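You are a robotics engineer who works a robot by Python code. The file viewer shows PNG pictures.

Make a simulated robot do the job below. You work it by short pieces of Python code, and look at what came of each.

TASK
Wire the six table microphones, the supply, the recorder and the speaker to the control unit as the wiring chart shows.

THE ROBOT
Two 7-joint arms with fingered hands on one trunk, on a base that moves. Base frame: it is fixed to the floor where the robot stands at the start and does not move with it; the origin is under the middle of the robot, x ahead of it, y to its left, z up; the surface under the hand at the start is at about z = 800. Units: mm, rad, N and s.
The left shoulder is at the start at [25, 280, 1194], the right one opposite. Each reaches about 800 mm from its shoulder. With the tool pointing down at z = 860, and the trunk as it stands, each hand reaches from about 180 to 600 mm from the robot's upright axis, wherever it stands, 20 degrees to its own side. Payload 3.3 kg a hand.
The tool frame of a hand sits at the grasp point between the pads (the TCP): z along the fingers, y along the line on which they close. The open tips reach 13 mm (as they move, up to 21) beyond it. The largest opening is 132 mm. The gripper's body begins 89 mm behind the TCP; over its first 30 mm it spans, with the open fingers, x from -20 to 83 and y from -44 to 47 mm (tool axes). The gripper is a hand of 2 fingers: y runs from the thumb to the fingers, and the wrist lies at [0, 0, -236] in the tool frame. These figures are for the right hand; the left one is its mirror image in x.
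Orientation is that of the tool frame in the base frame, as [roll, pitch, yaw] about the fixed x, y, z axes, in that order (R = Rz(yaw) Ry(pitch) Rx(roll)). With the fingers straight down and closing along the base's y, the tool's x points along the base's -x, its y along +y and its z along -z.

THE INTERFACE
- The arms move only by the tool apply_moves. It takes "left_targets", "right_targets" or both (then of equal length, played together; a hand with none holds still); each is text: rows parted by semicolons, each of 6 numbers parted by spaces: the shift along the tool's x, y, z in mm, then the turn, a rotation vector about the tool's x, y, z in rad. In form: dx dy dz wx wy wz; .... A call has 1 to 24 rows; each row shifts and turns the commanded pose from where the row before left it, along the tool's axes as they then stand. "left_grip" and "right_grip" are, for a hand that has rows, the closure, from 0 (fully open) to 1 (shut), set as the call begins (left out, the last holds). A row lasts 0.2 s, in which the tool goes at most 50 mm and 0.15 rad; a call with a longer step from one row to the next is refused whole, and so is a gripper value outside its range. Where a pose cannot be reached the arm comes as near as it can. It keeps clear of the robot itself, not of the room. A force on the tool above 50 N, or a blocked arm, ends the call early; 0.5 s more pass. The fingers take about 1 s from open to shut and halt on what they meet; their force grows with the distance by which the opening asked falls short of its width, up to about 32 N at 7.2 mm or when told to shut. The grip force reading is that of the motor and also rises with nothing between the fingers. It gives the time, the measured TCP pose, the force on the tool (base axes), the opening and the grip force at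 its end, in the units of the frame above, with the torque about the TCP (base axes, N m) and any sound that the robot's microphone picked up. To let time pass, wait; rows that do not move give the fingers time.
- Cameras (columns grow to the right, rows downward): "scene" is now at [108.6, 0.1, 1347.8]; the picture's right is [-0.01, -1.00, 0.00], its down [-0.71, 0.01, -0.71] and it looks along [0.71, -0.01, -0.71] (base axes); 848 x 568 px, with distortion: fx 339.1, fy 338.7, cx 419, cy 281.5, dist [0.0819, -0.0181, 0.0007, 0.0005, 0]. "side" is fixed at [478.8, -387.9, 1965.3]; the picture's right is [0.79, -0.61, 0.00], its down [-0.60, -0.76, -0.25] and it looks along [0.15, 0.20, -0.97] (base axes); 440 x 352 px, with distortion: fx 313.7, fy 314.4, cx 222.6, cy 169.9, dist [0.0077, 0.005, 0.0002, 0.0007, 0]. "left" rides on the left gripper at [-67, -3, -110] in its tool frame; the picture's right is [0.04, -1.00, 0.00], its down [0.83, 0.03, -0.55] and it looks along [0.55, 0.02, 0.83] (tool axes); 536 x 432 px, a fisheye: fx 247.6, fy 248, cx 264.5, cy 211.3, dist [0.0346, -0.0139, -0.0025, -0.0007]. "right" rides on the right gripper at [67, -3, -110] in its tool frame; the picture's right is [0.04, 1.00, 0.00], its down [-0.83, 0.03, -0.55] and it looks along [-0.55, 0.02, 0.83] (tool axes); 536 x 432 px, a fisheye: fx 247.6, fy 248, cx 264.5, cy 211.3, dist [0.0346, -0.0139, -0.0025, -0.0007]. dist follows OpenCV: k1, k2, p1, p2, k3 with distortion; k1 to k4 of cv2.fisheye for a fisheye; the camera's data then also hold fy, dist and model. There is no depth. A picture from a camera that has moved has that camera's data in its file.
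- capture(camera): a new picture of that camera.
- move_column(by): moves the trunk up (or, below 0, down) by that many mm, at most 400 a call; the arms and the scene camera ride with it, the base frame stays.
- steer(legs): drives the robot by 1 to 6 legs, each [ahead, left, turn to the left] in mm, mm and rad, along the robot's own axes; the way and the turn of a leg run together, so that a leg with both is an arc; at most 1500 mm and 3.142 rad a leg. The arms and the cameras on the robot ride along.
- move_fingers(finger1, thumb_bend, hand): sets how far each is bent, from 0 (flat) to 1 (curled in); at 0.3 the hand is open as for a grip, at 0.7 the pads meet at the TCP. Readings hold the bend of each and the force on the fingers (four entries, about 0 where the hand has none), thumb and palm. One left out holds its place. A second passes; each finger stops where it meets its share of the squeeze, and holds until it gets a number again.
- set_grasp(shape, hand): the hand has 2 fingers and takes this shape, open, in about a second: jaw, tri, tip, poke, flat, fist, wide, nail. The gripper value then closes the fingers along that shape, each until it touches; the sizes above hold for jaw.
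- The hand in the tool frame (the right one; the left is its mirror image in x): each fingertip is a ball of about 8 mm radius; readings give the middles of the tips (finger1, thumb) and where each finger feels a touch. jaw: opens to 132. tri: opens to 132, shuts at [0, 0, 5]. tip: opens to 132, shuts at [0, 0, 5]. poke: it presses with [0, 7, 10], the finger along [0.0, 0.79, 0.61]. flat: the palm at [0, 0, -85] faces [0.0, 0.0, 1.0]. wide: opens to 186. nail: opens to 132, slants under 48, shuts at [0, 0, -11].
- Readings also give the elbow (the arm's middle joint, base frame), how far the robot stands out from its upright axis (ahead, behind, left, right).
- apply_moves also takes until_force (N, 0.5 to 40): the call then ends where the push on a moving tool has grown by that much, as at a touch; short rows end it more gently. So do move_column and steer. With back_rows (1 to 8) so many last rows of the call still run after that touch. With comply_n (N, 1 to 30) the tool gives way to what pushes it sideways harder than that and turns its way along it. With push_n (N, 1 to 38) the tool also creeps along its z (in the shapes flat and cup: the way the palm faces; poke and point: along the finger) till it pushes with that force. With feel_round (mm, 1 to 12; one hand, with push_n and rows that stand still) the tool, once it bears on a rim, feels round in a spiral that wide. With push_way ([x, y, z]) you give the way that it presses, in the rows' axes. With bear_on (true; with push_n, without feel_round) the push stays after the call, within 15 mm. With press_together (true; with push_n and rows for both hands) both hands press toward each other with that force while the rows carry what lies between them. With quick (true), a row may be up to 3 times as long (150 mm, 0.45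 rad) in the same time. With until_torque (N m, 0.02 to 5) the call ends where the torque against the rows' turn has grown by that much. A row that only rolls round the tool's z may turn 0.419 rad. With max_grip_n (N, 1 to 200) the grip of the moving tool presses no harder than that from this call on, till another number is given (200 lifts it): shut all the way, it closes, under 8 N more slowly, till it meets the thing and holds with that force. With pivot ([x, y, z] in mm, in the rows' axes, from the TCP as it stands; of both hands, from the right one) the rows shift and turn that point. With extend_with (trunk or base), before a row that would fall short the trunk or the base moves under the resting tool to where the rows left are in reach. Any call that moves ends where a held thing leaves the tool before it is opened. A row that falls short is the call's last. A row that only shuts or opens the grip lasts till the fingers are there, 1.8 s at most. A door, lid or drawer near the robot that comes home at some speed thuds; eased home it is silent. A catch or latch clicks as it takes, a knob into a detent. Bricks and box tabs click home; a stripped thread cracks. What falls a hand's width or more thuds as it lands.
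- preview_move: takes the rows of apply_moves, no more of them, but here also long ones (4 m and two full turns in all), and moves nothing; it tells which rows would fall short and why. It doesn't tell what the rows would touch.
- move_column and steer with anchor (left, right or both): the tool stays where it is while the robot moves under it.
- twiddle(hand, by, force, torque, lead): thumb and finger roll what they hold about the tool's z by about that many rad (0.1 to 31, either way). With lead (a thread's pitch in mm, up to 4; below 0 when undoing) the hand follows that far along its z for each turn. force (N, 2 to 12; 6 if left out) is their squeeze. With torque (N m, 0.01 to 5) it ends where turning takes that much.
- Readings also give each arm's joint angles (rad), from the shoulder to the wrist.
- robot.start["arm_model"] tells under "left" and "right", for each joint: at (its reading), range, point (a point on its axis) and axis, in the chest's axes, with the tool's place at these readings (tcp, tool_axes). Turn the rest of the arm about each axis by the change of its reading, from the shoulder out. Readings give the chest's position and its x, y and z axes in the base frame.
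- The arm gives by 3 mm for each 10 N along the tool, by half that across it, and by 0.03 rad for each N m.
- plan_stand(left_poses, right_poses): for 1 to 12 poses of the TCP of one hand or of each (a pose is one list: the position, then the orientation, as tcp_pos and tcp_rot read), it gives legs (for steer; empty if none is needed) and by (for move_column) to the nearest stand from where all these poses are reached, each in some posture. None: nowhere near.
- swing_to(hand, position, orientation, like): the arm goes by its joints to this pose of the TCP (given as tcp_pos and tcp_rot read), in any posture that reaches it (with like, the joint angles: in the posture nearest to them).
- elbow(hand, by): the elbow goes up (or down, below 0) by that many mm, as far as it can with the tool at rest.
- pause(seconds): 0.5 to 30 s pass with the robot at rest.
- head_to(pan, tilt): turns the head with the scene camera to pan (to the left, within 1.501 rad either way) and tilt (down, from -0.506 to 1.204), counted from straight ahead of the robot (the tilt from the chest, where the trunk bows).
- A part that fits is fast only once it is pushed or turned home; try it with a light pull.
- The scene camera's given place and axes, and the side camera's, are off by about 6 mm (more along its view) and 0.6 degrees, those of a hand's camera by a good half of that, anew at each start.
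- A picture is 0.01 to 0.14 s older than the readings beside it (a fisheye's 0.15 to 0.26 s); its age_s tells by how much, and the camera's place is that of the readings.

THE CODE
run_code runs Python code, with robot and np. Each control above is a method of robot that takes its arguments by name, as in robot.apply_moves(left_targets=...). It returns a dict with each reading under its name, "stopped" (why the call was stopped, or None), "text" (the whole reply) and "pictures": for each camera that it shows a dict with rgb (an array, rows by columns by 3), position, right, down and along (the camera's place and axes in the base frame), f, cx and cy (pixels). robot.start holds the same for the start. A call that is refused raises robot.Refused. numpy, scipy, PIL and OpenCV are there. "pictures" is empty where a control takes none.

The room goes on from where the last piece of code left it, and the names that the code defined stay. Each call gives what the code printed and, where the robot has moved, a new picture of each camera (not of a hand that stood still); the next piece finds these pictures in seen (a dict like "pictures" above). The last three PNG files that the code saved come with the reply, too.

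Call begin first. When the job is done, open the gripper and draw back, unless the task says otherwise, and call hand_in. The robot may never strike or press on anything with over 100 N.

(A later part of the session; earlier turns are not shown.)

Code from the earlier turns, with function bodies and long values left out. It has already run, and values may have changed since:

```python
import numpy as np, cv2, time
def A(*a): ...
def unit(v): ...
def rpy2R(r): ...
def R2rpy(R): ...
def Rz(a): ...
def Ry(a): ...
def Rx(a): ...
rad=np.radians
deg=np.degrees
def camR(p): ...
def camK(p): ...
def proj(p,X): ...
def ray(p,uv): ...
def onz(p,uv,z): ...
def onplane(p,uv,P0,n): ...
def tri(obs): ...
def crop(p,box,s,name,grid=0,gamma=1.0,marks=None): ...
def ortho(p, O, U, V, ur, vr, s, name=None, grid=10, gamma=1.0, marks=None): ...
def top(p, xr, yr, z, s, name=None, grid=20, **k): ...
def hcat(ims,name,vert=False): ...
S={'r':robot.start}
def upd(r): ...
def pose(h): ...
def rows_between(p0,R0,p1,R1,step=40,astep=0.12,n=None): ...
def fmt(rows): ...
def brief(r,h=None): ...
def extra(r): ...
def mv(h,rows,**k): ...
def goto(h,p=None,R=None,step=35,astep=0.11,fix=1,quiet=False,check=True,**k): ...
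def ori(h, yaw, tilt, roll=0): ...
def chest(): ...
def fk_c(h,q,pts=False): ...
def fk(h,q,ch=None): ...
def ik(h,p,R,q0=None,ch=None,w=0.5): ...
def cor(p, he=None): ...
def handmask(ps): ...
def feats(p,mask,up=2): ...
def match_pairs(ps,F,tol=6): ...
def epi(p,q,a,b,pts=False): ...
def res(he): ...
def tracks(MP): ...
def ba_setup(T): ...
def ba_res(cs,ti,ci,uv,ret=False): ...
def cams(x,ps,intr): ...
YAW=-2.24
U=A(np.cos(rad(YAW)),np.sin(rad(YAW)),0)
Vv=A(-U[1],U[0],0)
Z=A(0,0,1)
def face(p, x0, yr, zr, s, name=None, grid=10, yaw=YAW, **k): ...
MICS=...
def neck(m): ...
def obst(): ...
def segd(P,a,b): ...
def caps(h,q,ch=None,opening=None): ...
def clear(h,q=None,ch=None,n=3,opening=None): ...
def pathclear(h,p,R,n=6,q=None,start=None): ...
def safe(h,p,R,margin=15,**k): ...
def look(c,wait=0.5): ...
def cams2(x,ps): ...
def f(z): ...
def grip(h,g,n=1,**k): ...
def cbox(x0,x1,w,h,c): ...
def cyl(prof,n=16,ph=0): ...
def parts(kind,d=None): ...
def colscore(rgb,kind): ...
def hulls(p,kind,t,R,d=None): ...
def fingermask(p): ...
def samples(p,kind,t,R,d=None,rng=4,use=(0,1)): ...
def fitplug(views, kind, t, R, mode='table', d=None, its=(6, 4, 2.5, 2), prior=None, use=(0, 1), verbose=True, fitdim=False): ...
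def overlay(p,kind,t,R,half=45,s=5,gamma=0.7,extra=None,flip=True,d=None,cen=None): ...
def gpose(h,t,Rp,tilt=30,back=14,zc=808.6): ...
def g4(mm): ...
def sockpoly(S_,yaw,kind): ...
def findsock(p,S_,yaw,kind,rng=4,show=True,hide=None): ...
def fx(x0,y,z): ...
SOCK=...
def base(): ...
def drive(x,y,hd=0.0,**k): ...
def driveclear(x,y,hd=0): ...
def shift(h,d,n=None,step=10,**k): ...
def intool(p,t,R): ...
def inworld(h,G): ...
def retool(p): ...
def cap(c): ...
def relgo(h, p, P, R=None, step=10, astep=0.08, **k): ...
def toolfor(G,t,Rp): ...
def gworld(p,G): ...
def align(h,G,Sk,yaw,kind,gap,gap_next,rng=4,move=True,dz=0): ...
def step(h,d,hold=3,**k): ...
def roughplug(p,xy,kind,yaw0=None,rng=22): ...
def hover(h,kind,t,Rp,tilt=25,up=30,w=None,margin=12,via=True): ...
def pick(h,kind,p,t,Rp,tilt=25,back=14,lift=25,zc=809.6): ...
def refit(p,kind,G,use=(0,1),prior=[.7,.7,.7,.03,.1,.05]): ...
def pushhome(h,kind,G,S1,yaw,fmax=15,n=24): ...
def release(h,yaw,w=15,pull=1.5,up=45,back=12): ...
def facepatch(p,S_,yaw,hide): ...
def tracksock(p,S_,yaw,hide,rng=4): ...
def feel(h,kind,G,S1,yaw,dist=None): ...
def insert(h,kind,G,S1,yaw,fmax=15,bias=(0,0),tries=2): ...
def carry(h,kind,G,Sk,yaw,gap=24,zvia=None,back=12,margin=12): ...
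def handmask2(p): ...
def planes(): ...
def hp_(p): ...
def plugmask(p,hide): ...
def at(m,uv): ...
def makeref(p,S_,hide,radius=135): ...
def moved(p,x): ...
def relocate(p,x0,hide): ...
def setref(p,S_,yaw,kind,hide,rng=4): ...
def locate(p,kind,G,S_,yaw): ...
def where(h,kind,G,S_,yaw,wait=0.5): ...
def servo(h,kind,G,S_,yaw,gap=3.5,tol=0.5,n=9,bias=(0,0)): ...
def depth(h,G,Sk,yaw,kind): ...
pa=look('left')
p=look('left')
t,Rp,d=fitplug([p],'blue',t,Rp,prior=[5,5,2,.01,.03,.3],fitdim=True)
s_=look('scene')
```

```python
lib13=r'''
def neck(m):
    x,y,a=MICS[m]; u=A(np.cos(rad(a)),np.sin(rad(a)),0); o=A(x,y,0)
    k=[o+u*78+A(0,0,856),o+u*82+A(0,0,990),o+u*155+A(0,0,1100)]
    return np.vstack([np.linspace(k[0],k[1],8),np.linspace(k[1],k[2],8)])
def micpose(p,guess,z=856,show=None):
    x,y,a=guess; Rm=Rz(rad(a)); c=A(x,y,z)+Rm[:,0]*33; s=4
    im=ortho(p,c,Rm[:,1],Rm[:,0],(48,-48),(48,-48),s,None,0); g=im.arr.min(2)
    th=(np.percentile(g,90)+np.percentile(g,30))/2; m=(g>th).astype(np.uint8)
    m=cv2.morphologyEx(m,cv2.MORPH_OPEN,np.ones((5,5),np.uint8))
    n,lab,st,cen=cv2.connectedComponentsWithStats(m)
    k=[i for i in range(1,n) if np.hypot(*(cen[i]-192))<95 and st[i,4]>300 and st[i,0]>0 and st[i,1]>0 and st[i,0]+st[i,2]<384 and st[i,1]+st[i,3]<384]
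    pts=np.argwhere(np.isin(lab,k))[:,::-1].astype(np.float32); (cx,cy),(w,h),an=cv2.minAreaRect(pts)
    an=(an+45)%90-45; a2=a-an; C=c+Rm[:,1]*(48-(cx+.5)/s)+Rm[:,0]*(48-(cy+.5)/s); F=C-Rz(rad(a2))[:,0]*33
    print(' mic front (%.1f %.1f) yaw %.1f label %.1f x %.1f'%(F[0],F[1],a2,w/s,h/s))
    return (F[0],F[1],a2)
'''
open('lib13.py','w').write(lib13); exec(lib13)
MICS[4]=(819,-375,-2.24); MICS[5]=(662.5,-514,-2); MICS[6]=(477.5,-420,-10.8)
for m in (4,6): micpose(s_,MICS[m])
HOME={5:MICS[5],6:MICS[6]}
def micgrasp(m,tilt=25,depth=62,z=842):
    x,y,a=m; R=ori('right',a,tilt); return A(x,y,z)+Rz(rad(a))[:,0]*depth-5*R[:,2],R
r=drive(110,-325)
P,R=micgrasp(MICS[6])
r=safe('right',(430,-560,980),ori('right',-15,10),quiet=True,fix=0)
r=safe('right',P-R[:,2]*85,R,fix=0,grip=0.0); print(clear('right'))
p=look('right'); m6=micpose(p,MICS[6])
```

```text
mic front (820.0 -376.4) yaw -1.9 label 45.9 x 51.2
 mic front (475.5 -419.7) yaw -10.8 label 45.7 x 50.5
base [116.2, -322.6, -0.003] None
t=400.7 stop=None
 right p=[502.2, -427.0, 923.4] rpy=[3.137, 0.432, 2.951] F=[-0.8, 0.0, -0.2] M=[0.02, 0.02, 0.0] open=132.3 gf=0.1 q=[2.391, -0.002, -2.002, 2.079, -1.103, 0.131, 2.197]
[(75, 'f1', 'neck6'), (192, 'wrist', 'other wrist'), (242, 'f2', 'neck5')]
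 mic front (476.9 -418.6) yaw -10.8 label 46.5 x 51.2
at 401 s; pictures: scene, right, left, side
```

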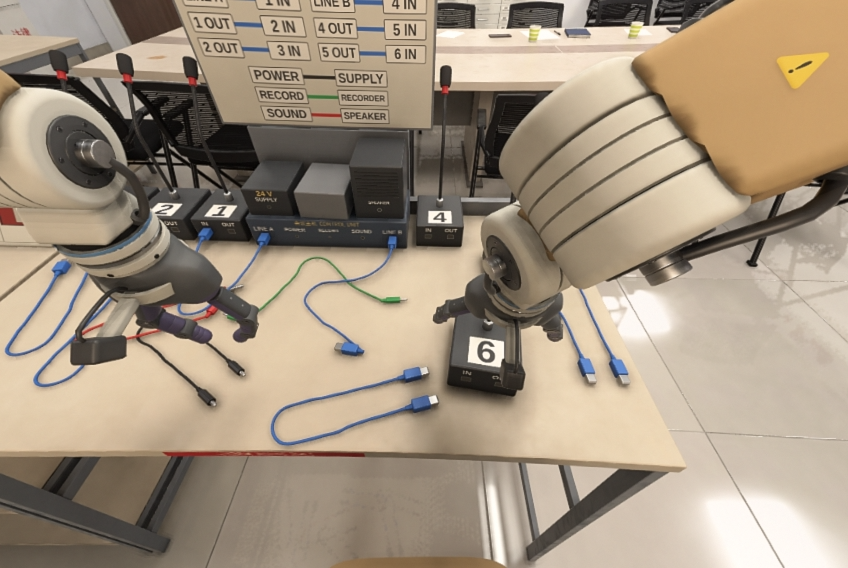

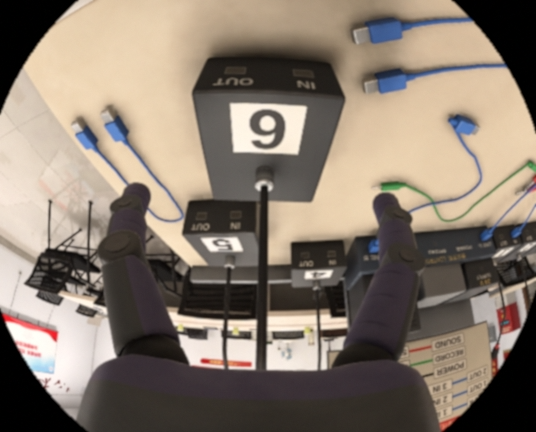

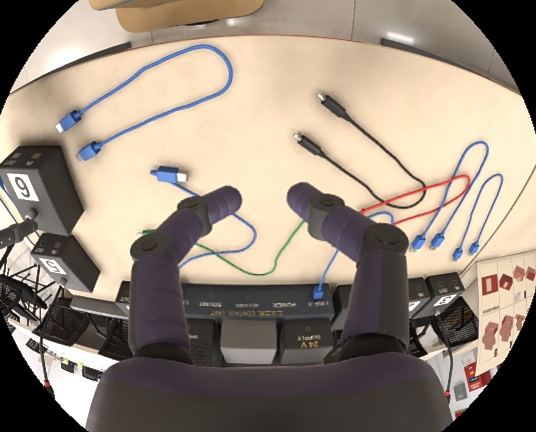

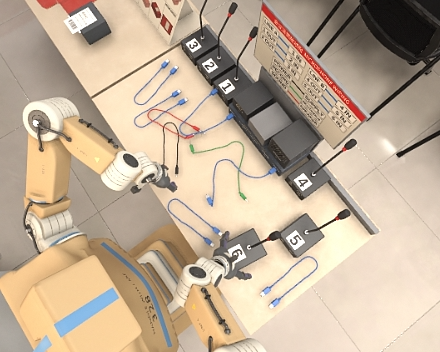

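```python
P,R=micgrasp(m6,depth=62,z=838)
r=relgo('right',p,P,R,step=10,until_force=4); brief(r,'right'); print(clear('right'))
r=upd(robot.pause(seconds=0.7)); F0=A(*r['right_contact_force']); M0=A(*r['right_moment'])
r=grip('right',1.0,n=4); brief(r,'right'); print(r['right_fingertips'],r['right_finger forces'])
p0=look('right'); m_=micpose(p0,m6); Gm=intool(p0,A(m_[0],m_[1],800),Rz(rad(m_[2])))
r=shift('right',Z*14,step=2); r=upd(robot.pause(seconds=1)); brief(r,'right'); print(A(*r['right_contact_force'])-F0,A(*r['right_moment'])-M0)
p1=look('right',0); hcat([crop(p0,(130,100,410,400),2,None,gamma=0.7,grid=20),crop(p1,(130,100,410,400),2,None,gamma=0.7,grid=20)],'a.png')
```

```text
t=405.1 stop=None
 right p=[536.2, -431.0, 841.0] rpy=[3.14, 0.437, 2.953] F=[-0.2, 0.2, 0.6] M=[0.0, -0.03, 0.01] open=132.3 gf=0.1 q=[2.157, -0.066, -2.176, 1.943, -1.031, -0.089, 2.119]
[(37, 'hand', 'neck6'), (191, 'wrist', 'other wrist'), (206, 'f2', 'neck5')]
t=408.4 stop=None
 right p=[536.2, -431.4, 841.1] rpy=[3.136, 0.436, 2.953] F=[-0.8, -1.3, -1.0] M=[0.1, -0.02, 0.04] open=92.1 gf=31.8 q=[2.157, -0.063, -2.178, 1.946, -1.03, -0.093, 2.119]
[[0.2, 54.0, 5.3], [-0.3, -56.1, 5.4]] [33.9, 0.0, 0.0, 0.0, 35.1, 0.1]
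 mic front (479.7 -418.6) yaw -10.8 label 48.8 x 53.2
t=411.6 stop=None
 right p=[536.1, -429.8, 852.8] rpy=[-3.136, 0.443, 2.956] F=[-0.3, 0.2, -10.7] M=[0.01, 0.01, -0.07] open=92.2 gf=31.9 q=[2.192, -0.066, -2.155, 1.957, -1.049, -0.059, 2.128]
[ -0.1  -0.1 -10.9] [ 0.   -0.01 -0.06]
at 412 s; pictures: scene, right, side, a.png
```

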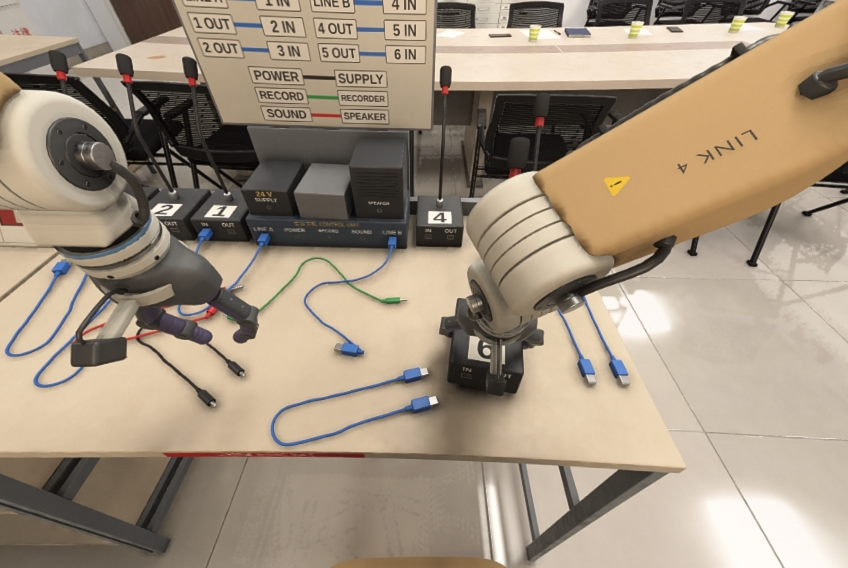

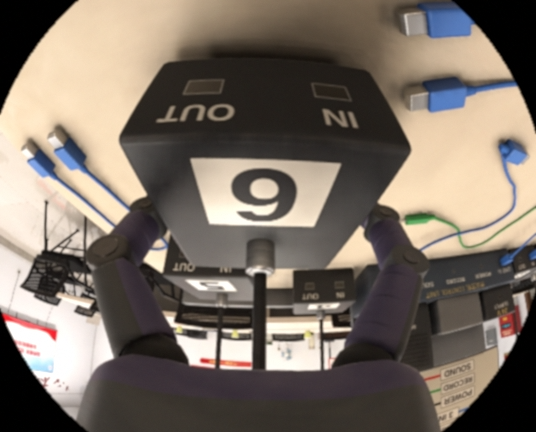

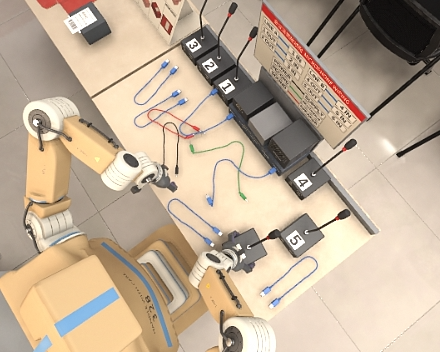

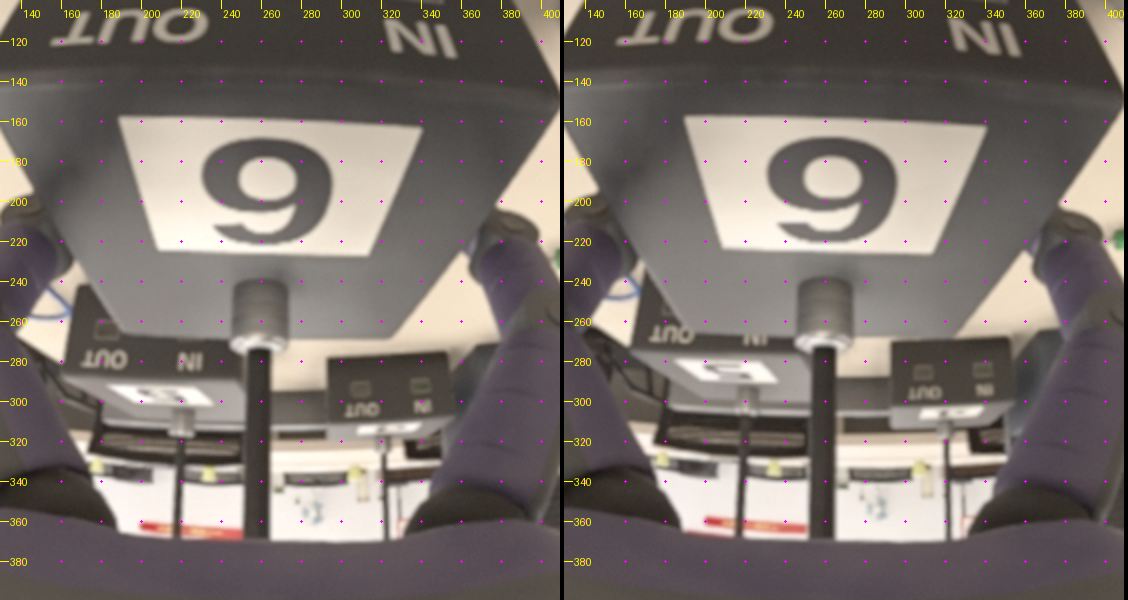

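```python
r=shift('right',-Z*18,step=1.5,until_force=9); r=upd(robot.pause(seconds=0.5)); print(r['right_contact_force'])
for i in range(4):
    Fz=S['r']['right_contact_force'][2]
    if abs(Fz)<1: break
    r=step('right',Z*Fz*0.25); print(r['right_contact_force'])
u=Rz(rad(-10.8))[:,0]
for i in range(6):
    r=step('right',u*1.5); print(r['right_contact_force'],r['right_moment'])
```

```text
[0.2, -1.7, -8.4]
[0.8, -2.8, -5.7]
[1.5, -2.6, -1.1]
[0.8, -1.8, -1.5]
[0.7, -3.1, -1.7]
[-2.9, -1.9, 2.7] [0.12, 0.01, -0.05]
[-5.8, -1.1, 2.0] [0.28, -0.06, -0.01]
[-5.8, -0.5, 0.7] [0.29, -0.06, 0.01]
[-5.6, -0.6, 0.1] [0.24, -0.04, 0.07]
[-5.9, 0.5, 0.2] [0.28, -0.05, 0.05]
[-8.9, 0.0, 3.2] [0.27, -0.04, 0.06]
at 424 s; pictures: scene, right, side
```

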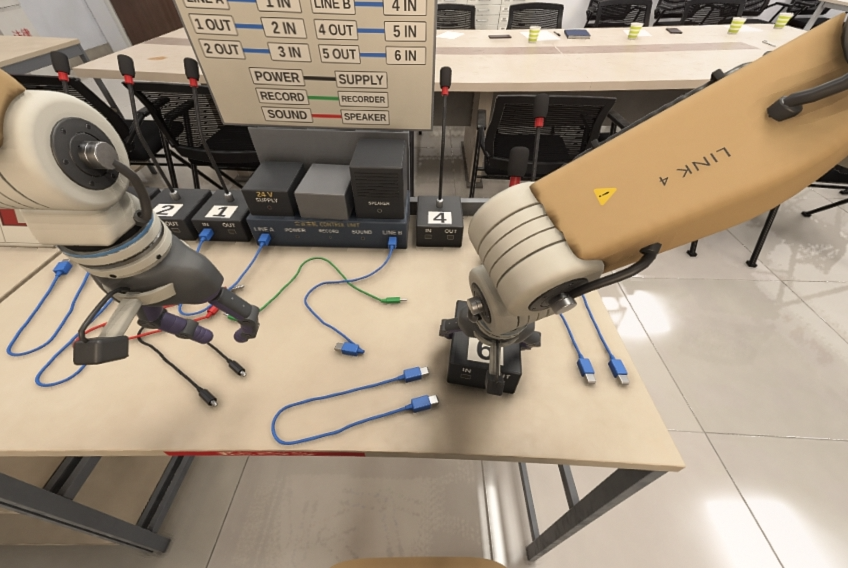

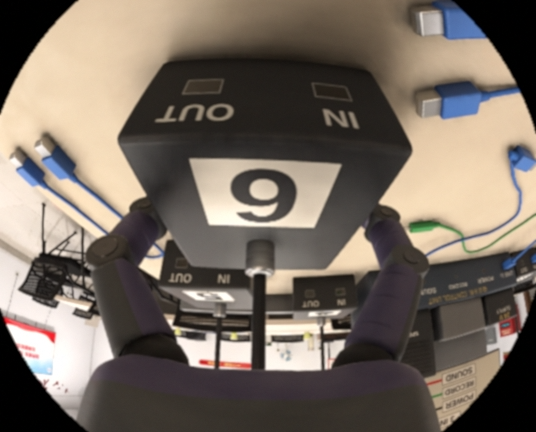

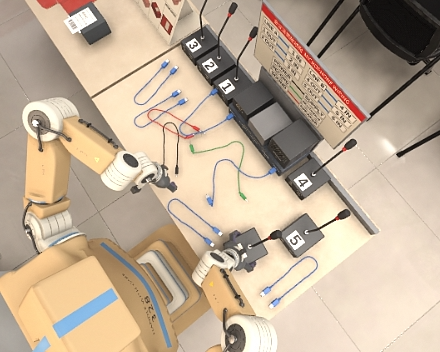

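```python
r=shift('right',Z*42,step=4); brief(r,'right')
del MICS[6]
P,R=toolfor(Gm,A(485,-642,838),Rz(rad(YAW)))
r=safe('right',P,R,step=12,astep=0.03,fix=0)
r=safe('right',P+U*110,R,step=12,fix=0,until_force=5); print(clear('right'))
```

```text
t=426.8 stop=None
 right p=[543.2, -431.3, 880.7] rpy=[-3.137, 0.44, 2.955] F=[-0.2, -0.3, -10.1] M=[0.01, 0.01, 0.02] open=92.1 gf=31.7 q=[2.239, -0.024, -2.11, 1.936, -1.08, 0.009, 2.073]
t=431.6 stop=None
 right p=[542.8, -644.7, 877.0] rpy=[3.139, 0.439, 3.093] F=[-0.6, -0.2, -11.0] M=[-0.02, 0.0, -0.01] open=92.1 gf=31.9 q=[2.217, 0.86, -2.168, 2.211, -1.133, -0.202, 1.319]
t=436.5 stop=None
 right p=[652.9, -648.6, 883.1] rpy=[3.127, 0.434, 3.102] F=[-0.3, 0.0, -9.9] M=[0.02, 0.1, -0.01] open=92.1 gf=31.7 q=[2.08, 0.684, -2.128, 1.641, -1.026, -0.024, 0.977]
[(105, 'f1', 'neck5'), (314, 'f1', 'neck4'), (342, 'f1', 'speaker')]
at 437 s; pictures: scene, right, side
```

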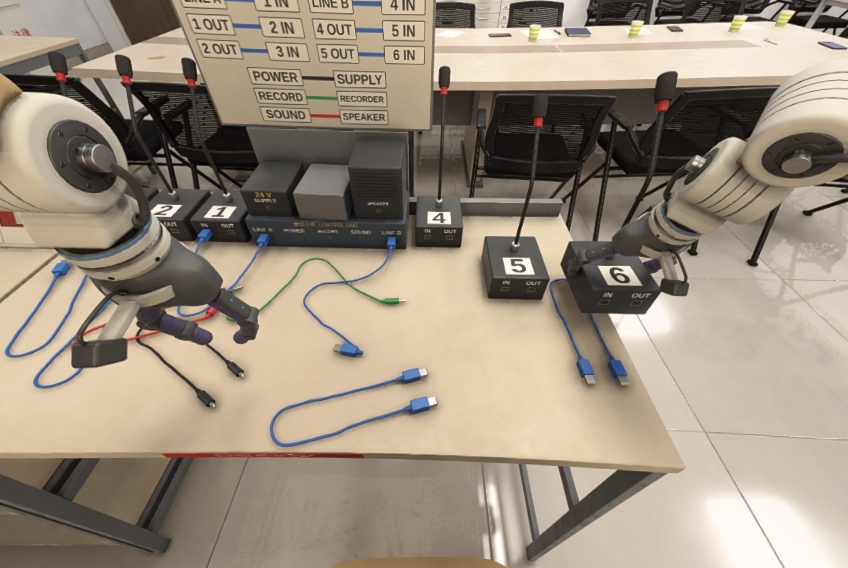

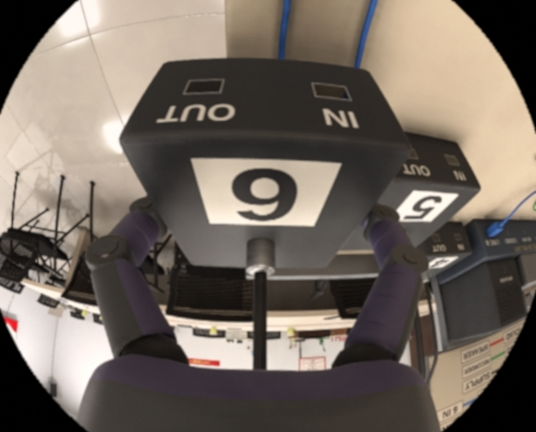

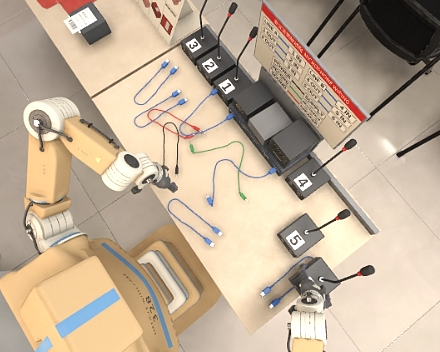

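```python
print(driveclear(236,-325))
r=drive(232,-323); p=look('right'); t,Rm=gworld(p,Gm); print(t,deg(R2rpy(Rm)))
P,R=toolfor(Gm,A(795,-645,836),Rz(rad(YAW)))
r=relgo('right',p,P,R,step=10,until_force=5); extra(r)
p=look('right'); P,R=toolfor(Gm,A(799,-629,808),Rz(rad(YAW)))
r=relgo('right',p,P,R,step=6,until_force=5); extra(r)
r=shift('right',-Z*14,step=1.5,until_force=7); brief(r,'right')
r=shift('right',U*24,step=2,until_force=12); brief(r,'right')
p=look('right'); m_=micpose(p,(808,-629,YAW)); print(gworld(p,Gm)[0])
```

```text
(68, 'f1', 'neck5', 'right')
base [229.7, -325.4, 0.001] None
[ 708.5  -647.32  842.16] [ 0.36  0.19 -1.92]
t=447.1 stop=stopped in row 8 (right hand): the force on the tool changed by as much as was asked; the commanded pose now lies on the row's line, as far along as the tool got
 right p=[857.5, -630.0, 841.9] rpy=[3.133, 0.438, 3.096] F=[-1.5, -0.9, -8.2] M=[0.13, -0.02, -0.02] open=92.0 gf=31.9 q=[1.848, 0.377, -2.14, 1.007, -0.913, 0.14, 0.78]
  >> stopped in row 8 (right hand): the force on the tool changed by as much as was asked; the commanded pose now lies on the row's line, as far along as the tool got
t=450.1 stop=stopped in row 12 (right hand): the force on the tool changed by as much as was asked; the commanded pose now lies on the row's line, as far along as the tool got
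 right p=[872.4, -630.6, 841.1] rpy=[3.133, 0.429, 3.102] F=[-4.5, -0.4, -7.7] M=[0.06, 0.0, 0.03] open=92.0 gf=31.4 q=[1.817, 0.3, -2.168, 0.829, -0.908, 0.237, 0.717]
  >> stopped in row 12 (right hand): the force on the tool changed by as much as was asked; the commanded pose now lies on the row's line, as far along as the tool got
 mic front (813.8 -628.7) yaw -2.2 label 48.8 x 52.8
[ 815.12 -628.38  800.68]
at 451 s; pictures: scene, right, left, side
```

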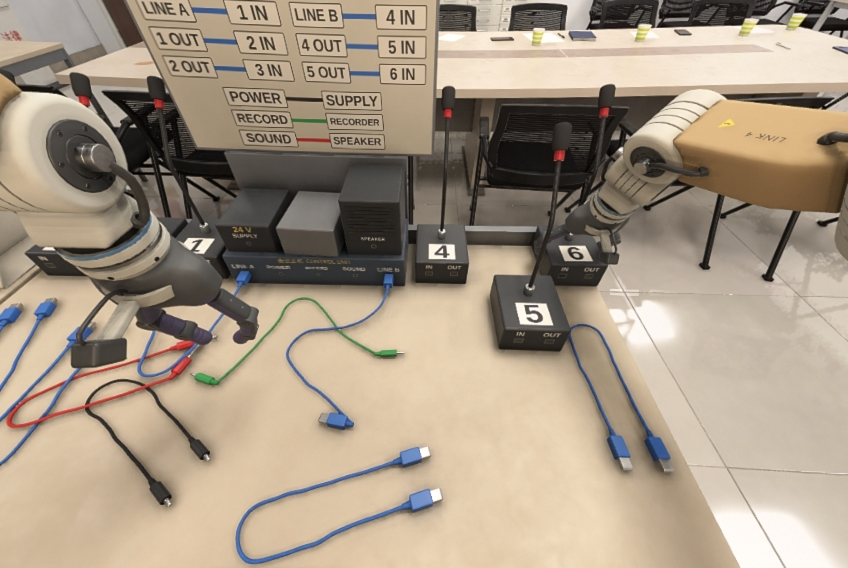

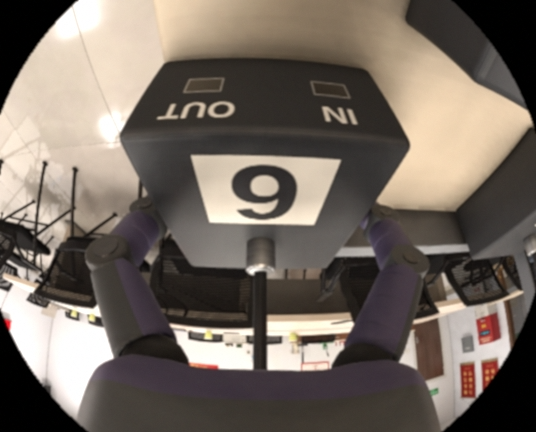

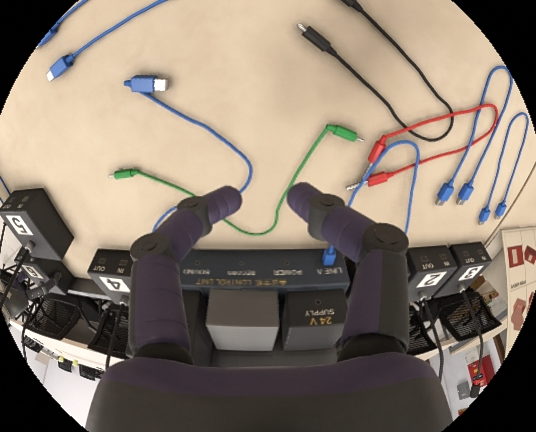

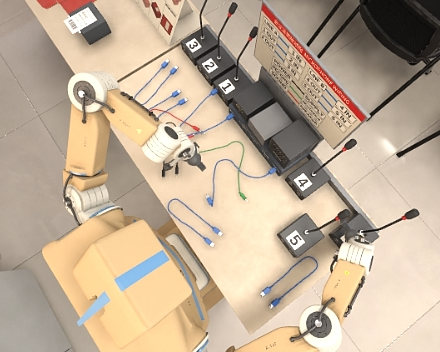

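```python
def unload(h,n=6):
    for i in range(n):
        r=upd(robot.pause(seconds=0.5)); F=A(*r[h+'_contact_force']); print(' F',F,end='')
        if abs(F[2])<1.5 and np.hypot(F[0],F[1])<3: break
        step(h,np.clip(F*A(.12,.12,.28),-2.5,2.5),1)
    print()
unload('right')
r=grip('right',g4(114),n=3); extra(r)
r=shift('right',(-40,-4,70),step=10,until_force=5); extra(r)
p=look('right'); MICS[6]=micpose(p,(812,-629,YAW))
r=safe('right',(640,-640,930),ori('right',-2,25),quiet=True,fix=0)
P,R=micgrasp(MICS[5])
r=safe('right',(625,-515,935),R,fix=0,grip=0.0); print(clear('right'))
p=look('right'); m5=micpose(p,MICS[5])
```

```text
F [-3.2 -1.1 -8.6] F [ 0.  -3.2 -5.2] F [-3.9 -2.4 -1.1] F [ 1.6 -1.2  0.6]
 mic front (810.2 -628.3) yaw -2.2 label 52.0 x 47.0
t=465.9 stop=None
 right p=[624.6, -515.3, 936.5] rpy=[-3.138, 0.436, 3.115] F=[-0.5, 0.6, 0.6] M=[0.0, 0.01, 0.01] open=131.8 gf=0.0 q=[2.344, 0.407, -1.97, 2.283, -1.201, 0.017, 1.847]
[(127, 'f1', 'neck5'), (239, 'f1', 'speaker'), (260, 'f2', 'neck6')]
 mic front (663.3 -511.3) yaw -2.5 label 51.9 x 47.5
at 466 s; pictures: scene, right, side
```

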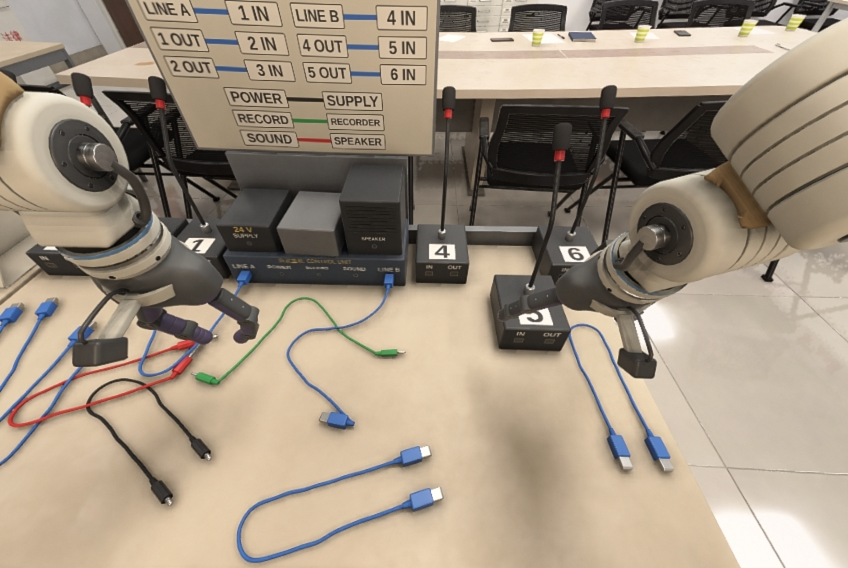

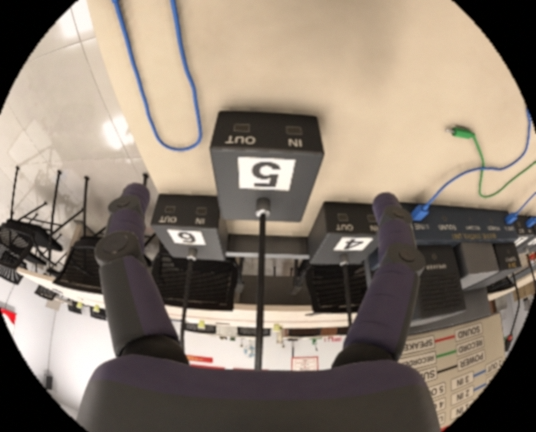

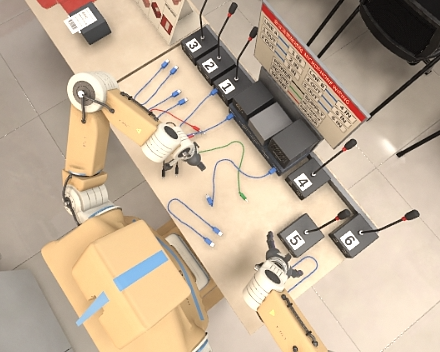

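```python
P,R=micgrasp(m5,depth=60,z=842)
r=relgo('right',p,P-R[:,2]*45,R,step=12); 
r=shift('right',R[:,2]*45,step=8,until_force=4); extra(r)
r=grip('right',1.0,n=4); brief(r,'right')
p0=look('right'); m_=micpose(p0,m5); Gm=intool(p0,A(m_[0]-2.5,m_[1],800),Rz(rad(m_[2])))
r=shift('right',Z*12,step=2); extra(r); del MICS[5]
p=look('right'); P,R=toolfor(Gm,A(720,-498.5,808),Rz(rad(YAW))); r=relgo('right',p,P,R,step=8)
p=look('right'); print(gworld(p,Gm)[0]); P,R=toolfor(Gm,A(803,-501.3,808),Rz(rad(YAW))); r=relgo('right',p,P,R,step=6,until_force=5); brief(r,'right')
p=look('right'); print(gworld(p,Gm)[0],clear('right'))
```

```text
t=473.5 stop=None
 right p=[720.6, -515.2, 846.3] rpy=[3.136, 0.432, 3.095] F=[0.5, -3.2, -0.2] M=[0.14, 0.0, 0.11] open=93.1 gf=31.8 q=[2.032, 0.332, -2.126, 1.82, -1.038, -0.159, 1.491]
 mic front (664.9 -514.0) yaw -1.8 label 48.1 x 52.8
[ 718.46 -499.24  807.77]
t=482.7 stop=None
 right p=[865.1, -501.6, 853.7] rpy=[3.132, 0.433, 3.085] F=[0.1, -0.3, -11.2] M=[0.02, 0.09, -0.01] open=93.1 gf=32.6 q=[1.866, -0.002, -2.258, 0.822, -0.922, 0.278, 1.037]
[ 805.19 -499.88  808.48] [(64, 'f1', 'neck4'), (66, 'f2', 'neck6'), (157, 'f1', 'speaker')]
at 483 s; pictures: scene, right, side
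```

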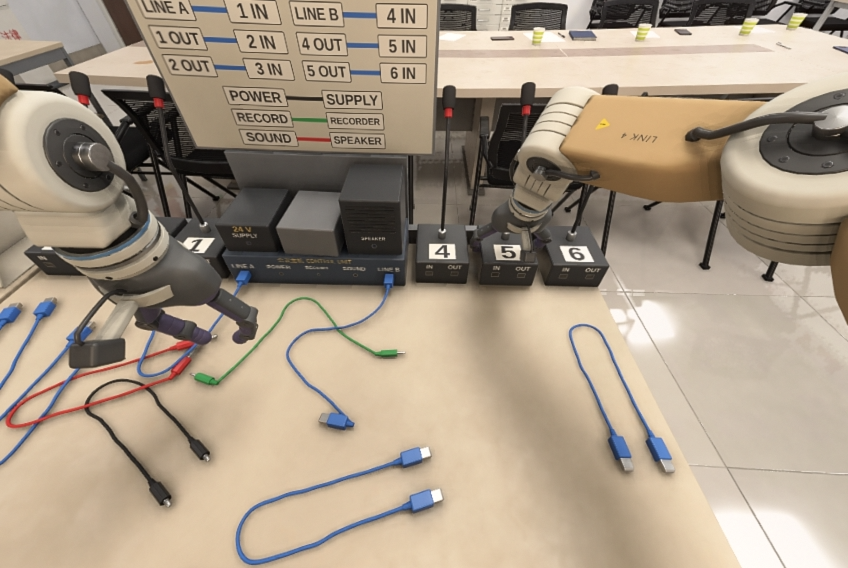

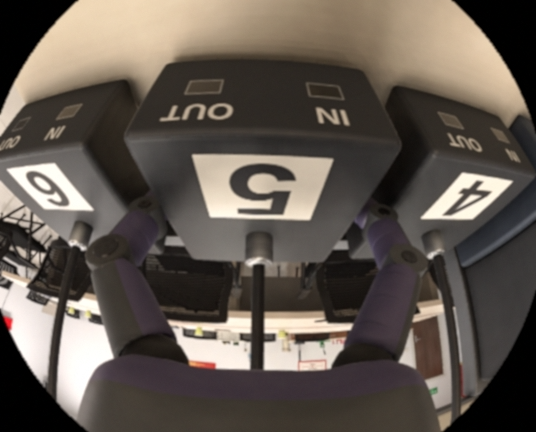

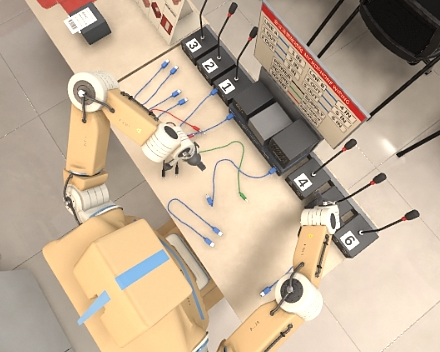

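```python
r=shift('right',-Z*14-Vv*1,step=1.5,until_force=7); extra(r)
r=shift('right',U*20,step=2,until_force=12); brief(r,'right')
unload('right')
r=grip('right',g4(105),n=3); extra(r)
r=shift('right',(-30,1,65),step=8,until_force=5); extra(r)
r=shift('right',(-60,2,10),step=15); 
p=look('right'); MICS[5]=micpose(p,(814,-501,YAW)); micpose(p,MICS[6]); micpose(p,MICS[4])
hcat([face(p,833.2,(-690,-320),(795,865),4.2,gamma=0.55,grid=10)],'a.png')
```

```text
>> stopped in row 9 (right hand): the force on the tool changed by as much as was asked; the commanded pose now lies on the row's line, as far along as the tool got
t=487.7 stop=stopped in row 8 (right hand): the force on the tool changed by as much as was asked; the commanded pose now lies on the row's line, as far along as the tool got
 right p=[873.7, -501.8, 847.0] rpy=[3.134, 0.43, 3.095] F=[-4.3, -0.6, -8.4] M=[0.08, -0.01, 0.13] open=92.7 gf=32.0 q=[1.785, -0.061, -2.211, 0.604, -0.974, 0.309, 0.892]
  >> stopped in row 8 (right hand): the force on the tool changed by as much as was asked; the commanded pose now lies on the row's line, as far along as the tool got
 F [-2.1 -0.5 -8.7] F [-2.1 -0.7 -4.5] F [ 2.9 -0.6 -0.5]
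 mic front (816.9 -499.6) yaw -2.7 label 52.0 x 47.4
 mic front (810.9 -631.2) yaw -2.2 label 48.5 x 53.5
 mic front (821.4 -373.4) yaw -2.8 label 52.7 x 47.3
at 499 s; pictures: scene, right, side, a.png
```

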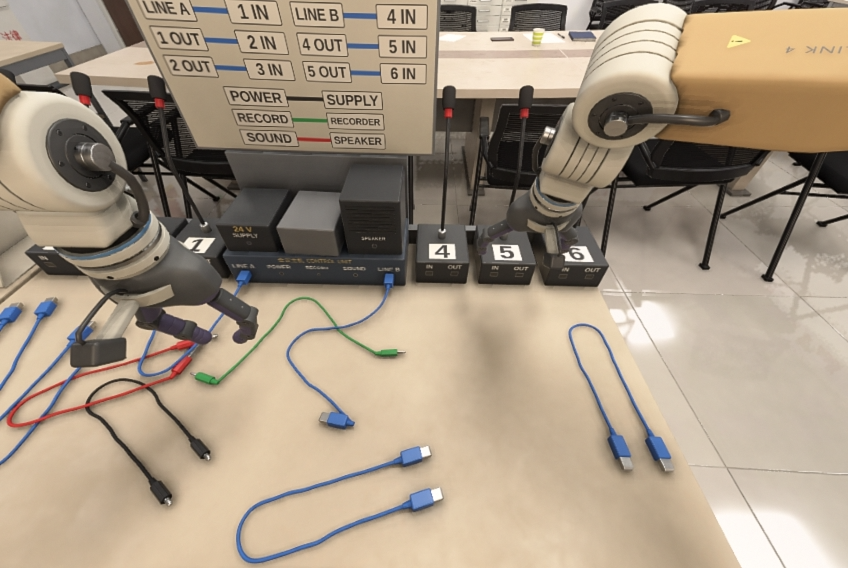

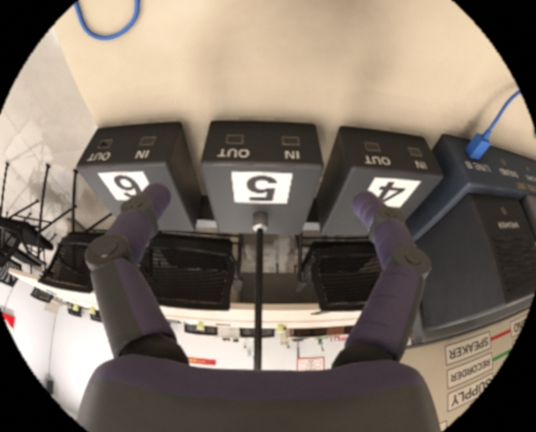

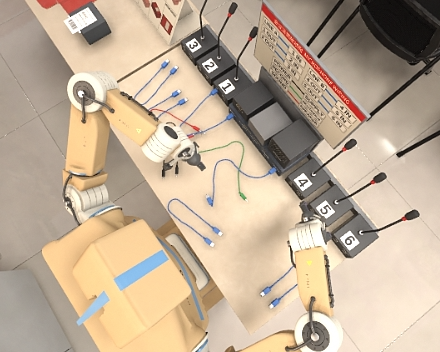

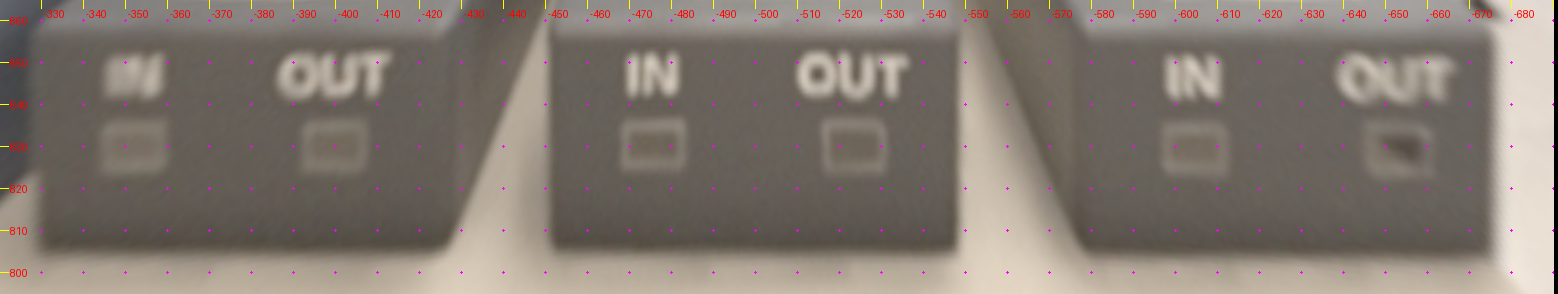

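```python
SOCK.update({'4IN':fx(833.2,-352,829.8),'4OUT':fx(833.2,-399.5,829.8),'5IN':fx(833.2,-475.7,829.8),'5OUT':fx(833.2,-523.7,829.8),'6IN':fx(833.2,-604.5,829.8)})
MICS[5]=(813.7,-499.7,YAW); MICS[6]=(808.7,-628.5,YAW); MICS[4]=(818.6,-375.7,YAW)
r=safe('right',(640,-480,930),ori('right',0,20),quiet=True,fix=0,grip=g4(28))
print(driveclear(180,-170)); r=drive(180,-170)
r=safe('left',(530,160,980),ori('left',0,10),quiet=True,fix=0)
t=A(550.8,-203.5,806.7); Rp=Rz(rad(76.2))
p,t,Rp=hover('right','blue',t,Rp); overlay(p,'blue',t,Rp).save('a.png')
```

```text
(215, 'f1', 'speaker', 'right')
base [180.4, -168.6, 0.001] None
 fit blue t [ 548.7  -203.81  806.7 ] rpy [-0.    0.   77.41] n [82] med 0.29 
 q [1.957, 0.365, -1.993, 2.019, -0.75, 0.016, 0.325] [(243, 'palm', 'speaker'), (332, 'wrist', 'neck4')]
at 510 s; pictures: scene, right, left, side, a.png
```

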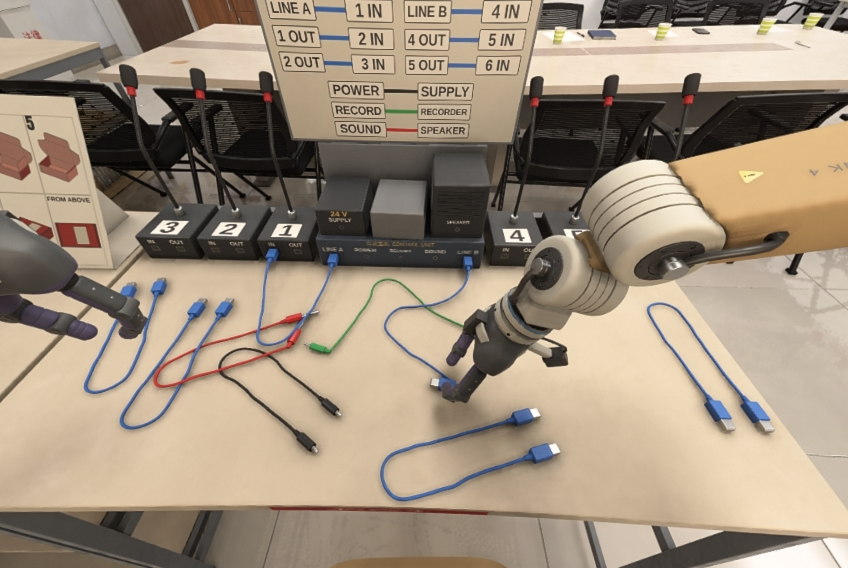

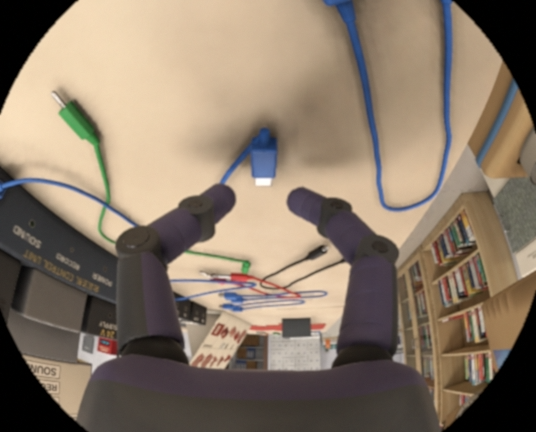

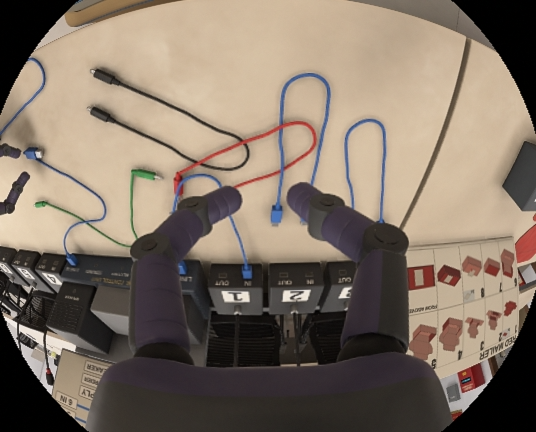

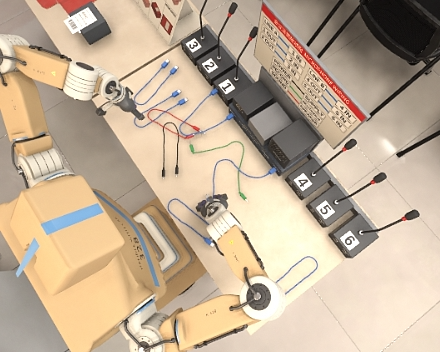

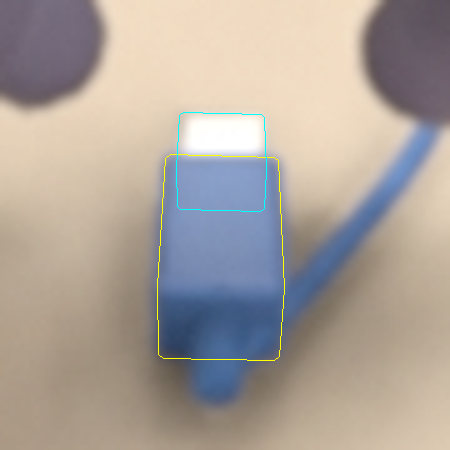

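```python
P,R=gpose('right',t,Rp,tilt=25,back=14,zc=809); u=Rp[:,0]; v=Rp[:,1]
st=P+u*38
r=relgo('right',p,st+Z*8,R,step=10); p=look('right')
r=relgo('right',p,st-Z*3,R,step=2,until_force=2.5); extra(r)
p=look('right'); print(p['tcp']+5*p['R'][:,2],S['r']['right_contact_force']); i0=overlay(p,'blue',t,Rp,50,4)
t,Rp=fitplug([p],'blue',t,Rp); P,R=gpose('right',t,Rp,tilt=25,back=14,zc=809); P[2]=p['tcp'][2]+0.5
r=relgo('right',p,P,R,step=4,until_force=5); extra(r)
p=look('right'); t,Rp=fitplug([p],'blue',t,Rp); i1=overlay(p,'blue',t,Rp,50,4); print(p['R'].T@(t-14*Rp[:,0]-p['tcp']),p['tcp']+5*p['R'][:,2])
hcat([i0,i1],'a.png')
```

```text
>> stopped in row 5 (right hand): the force on the tool changed by as much as was asked; the commanded pose now lies on the row's line, as far along as the tool got
[ 553.9  -179.78  810.76] [0.3, -0.5, 1.2]
 fit blue t [ 548.95 -203.45  806.7 ] rpy [-0.   0.  76.9] n [122] med 0.38 
 fit blue t [ 546.82 -220.27  806.7 ] rpy [-0.    0.   83.27] n [48] med 0.13 
[16.21 -2.02  2.37] [ 546.73 -218.34  811.25]
at 517 s; pictures: scene, right, side, a.png
```

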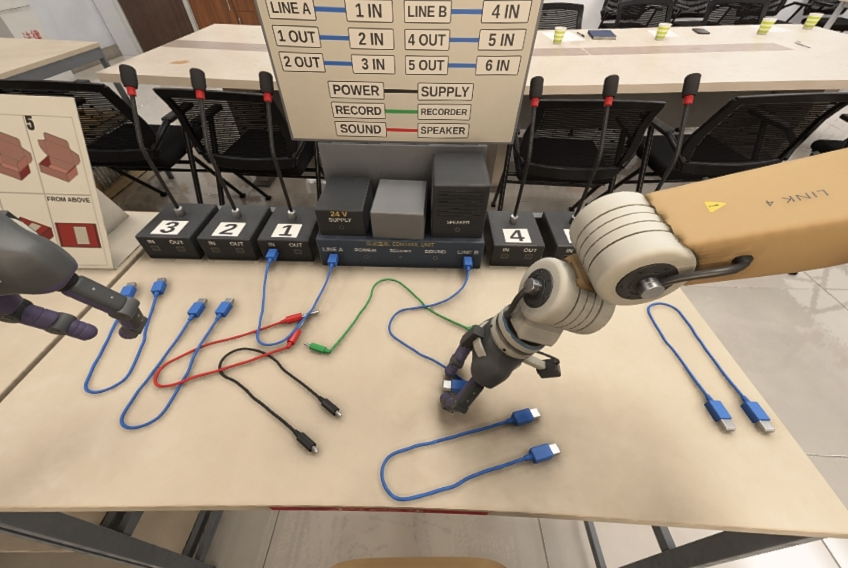

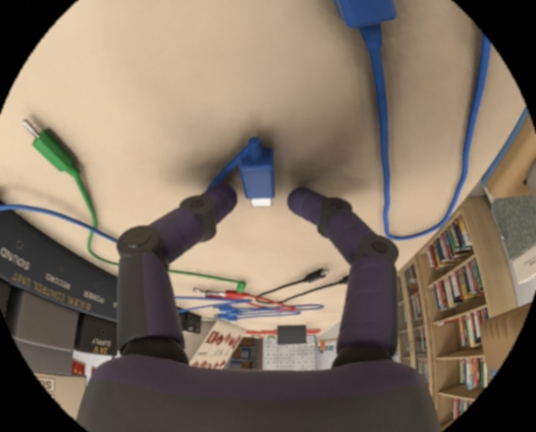

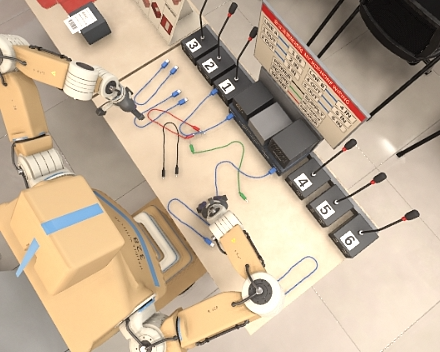

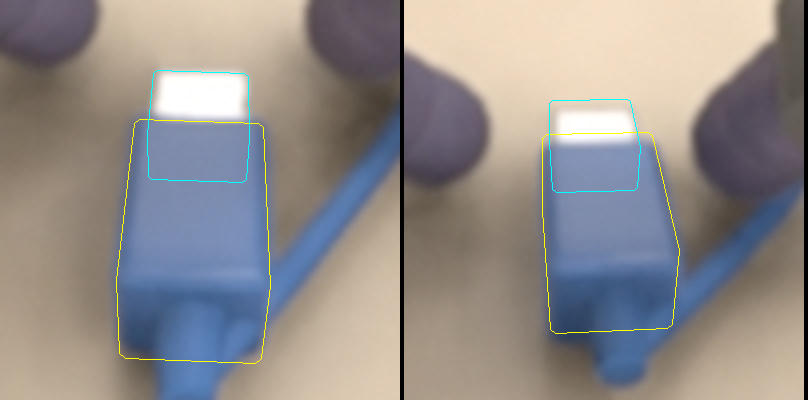

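```python
r=shift('right',v*30-u*4,step=4,until_force=5); extra(r)
r=shift('right',-v*5+Z*30,step=8)
p=look('right'); t,Rp=roughplug(p,(535,-232),'blue',115)
hcat([overlay(p,'blue',t,Rp),top(p,(490,600),(-280,-170),808,4,None,grid=10)],'a.png')
```

```text
fit blue t [ 524.59 -227.59  806.7 ] rpy [ -0.     0.   118.45] n [107] med 0.36
at 521 s; pictures: scene, right, side, a.png
```

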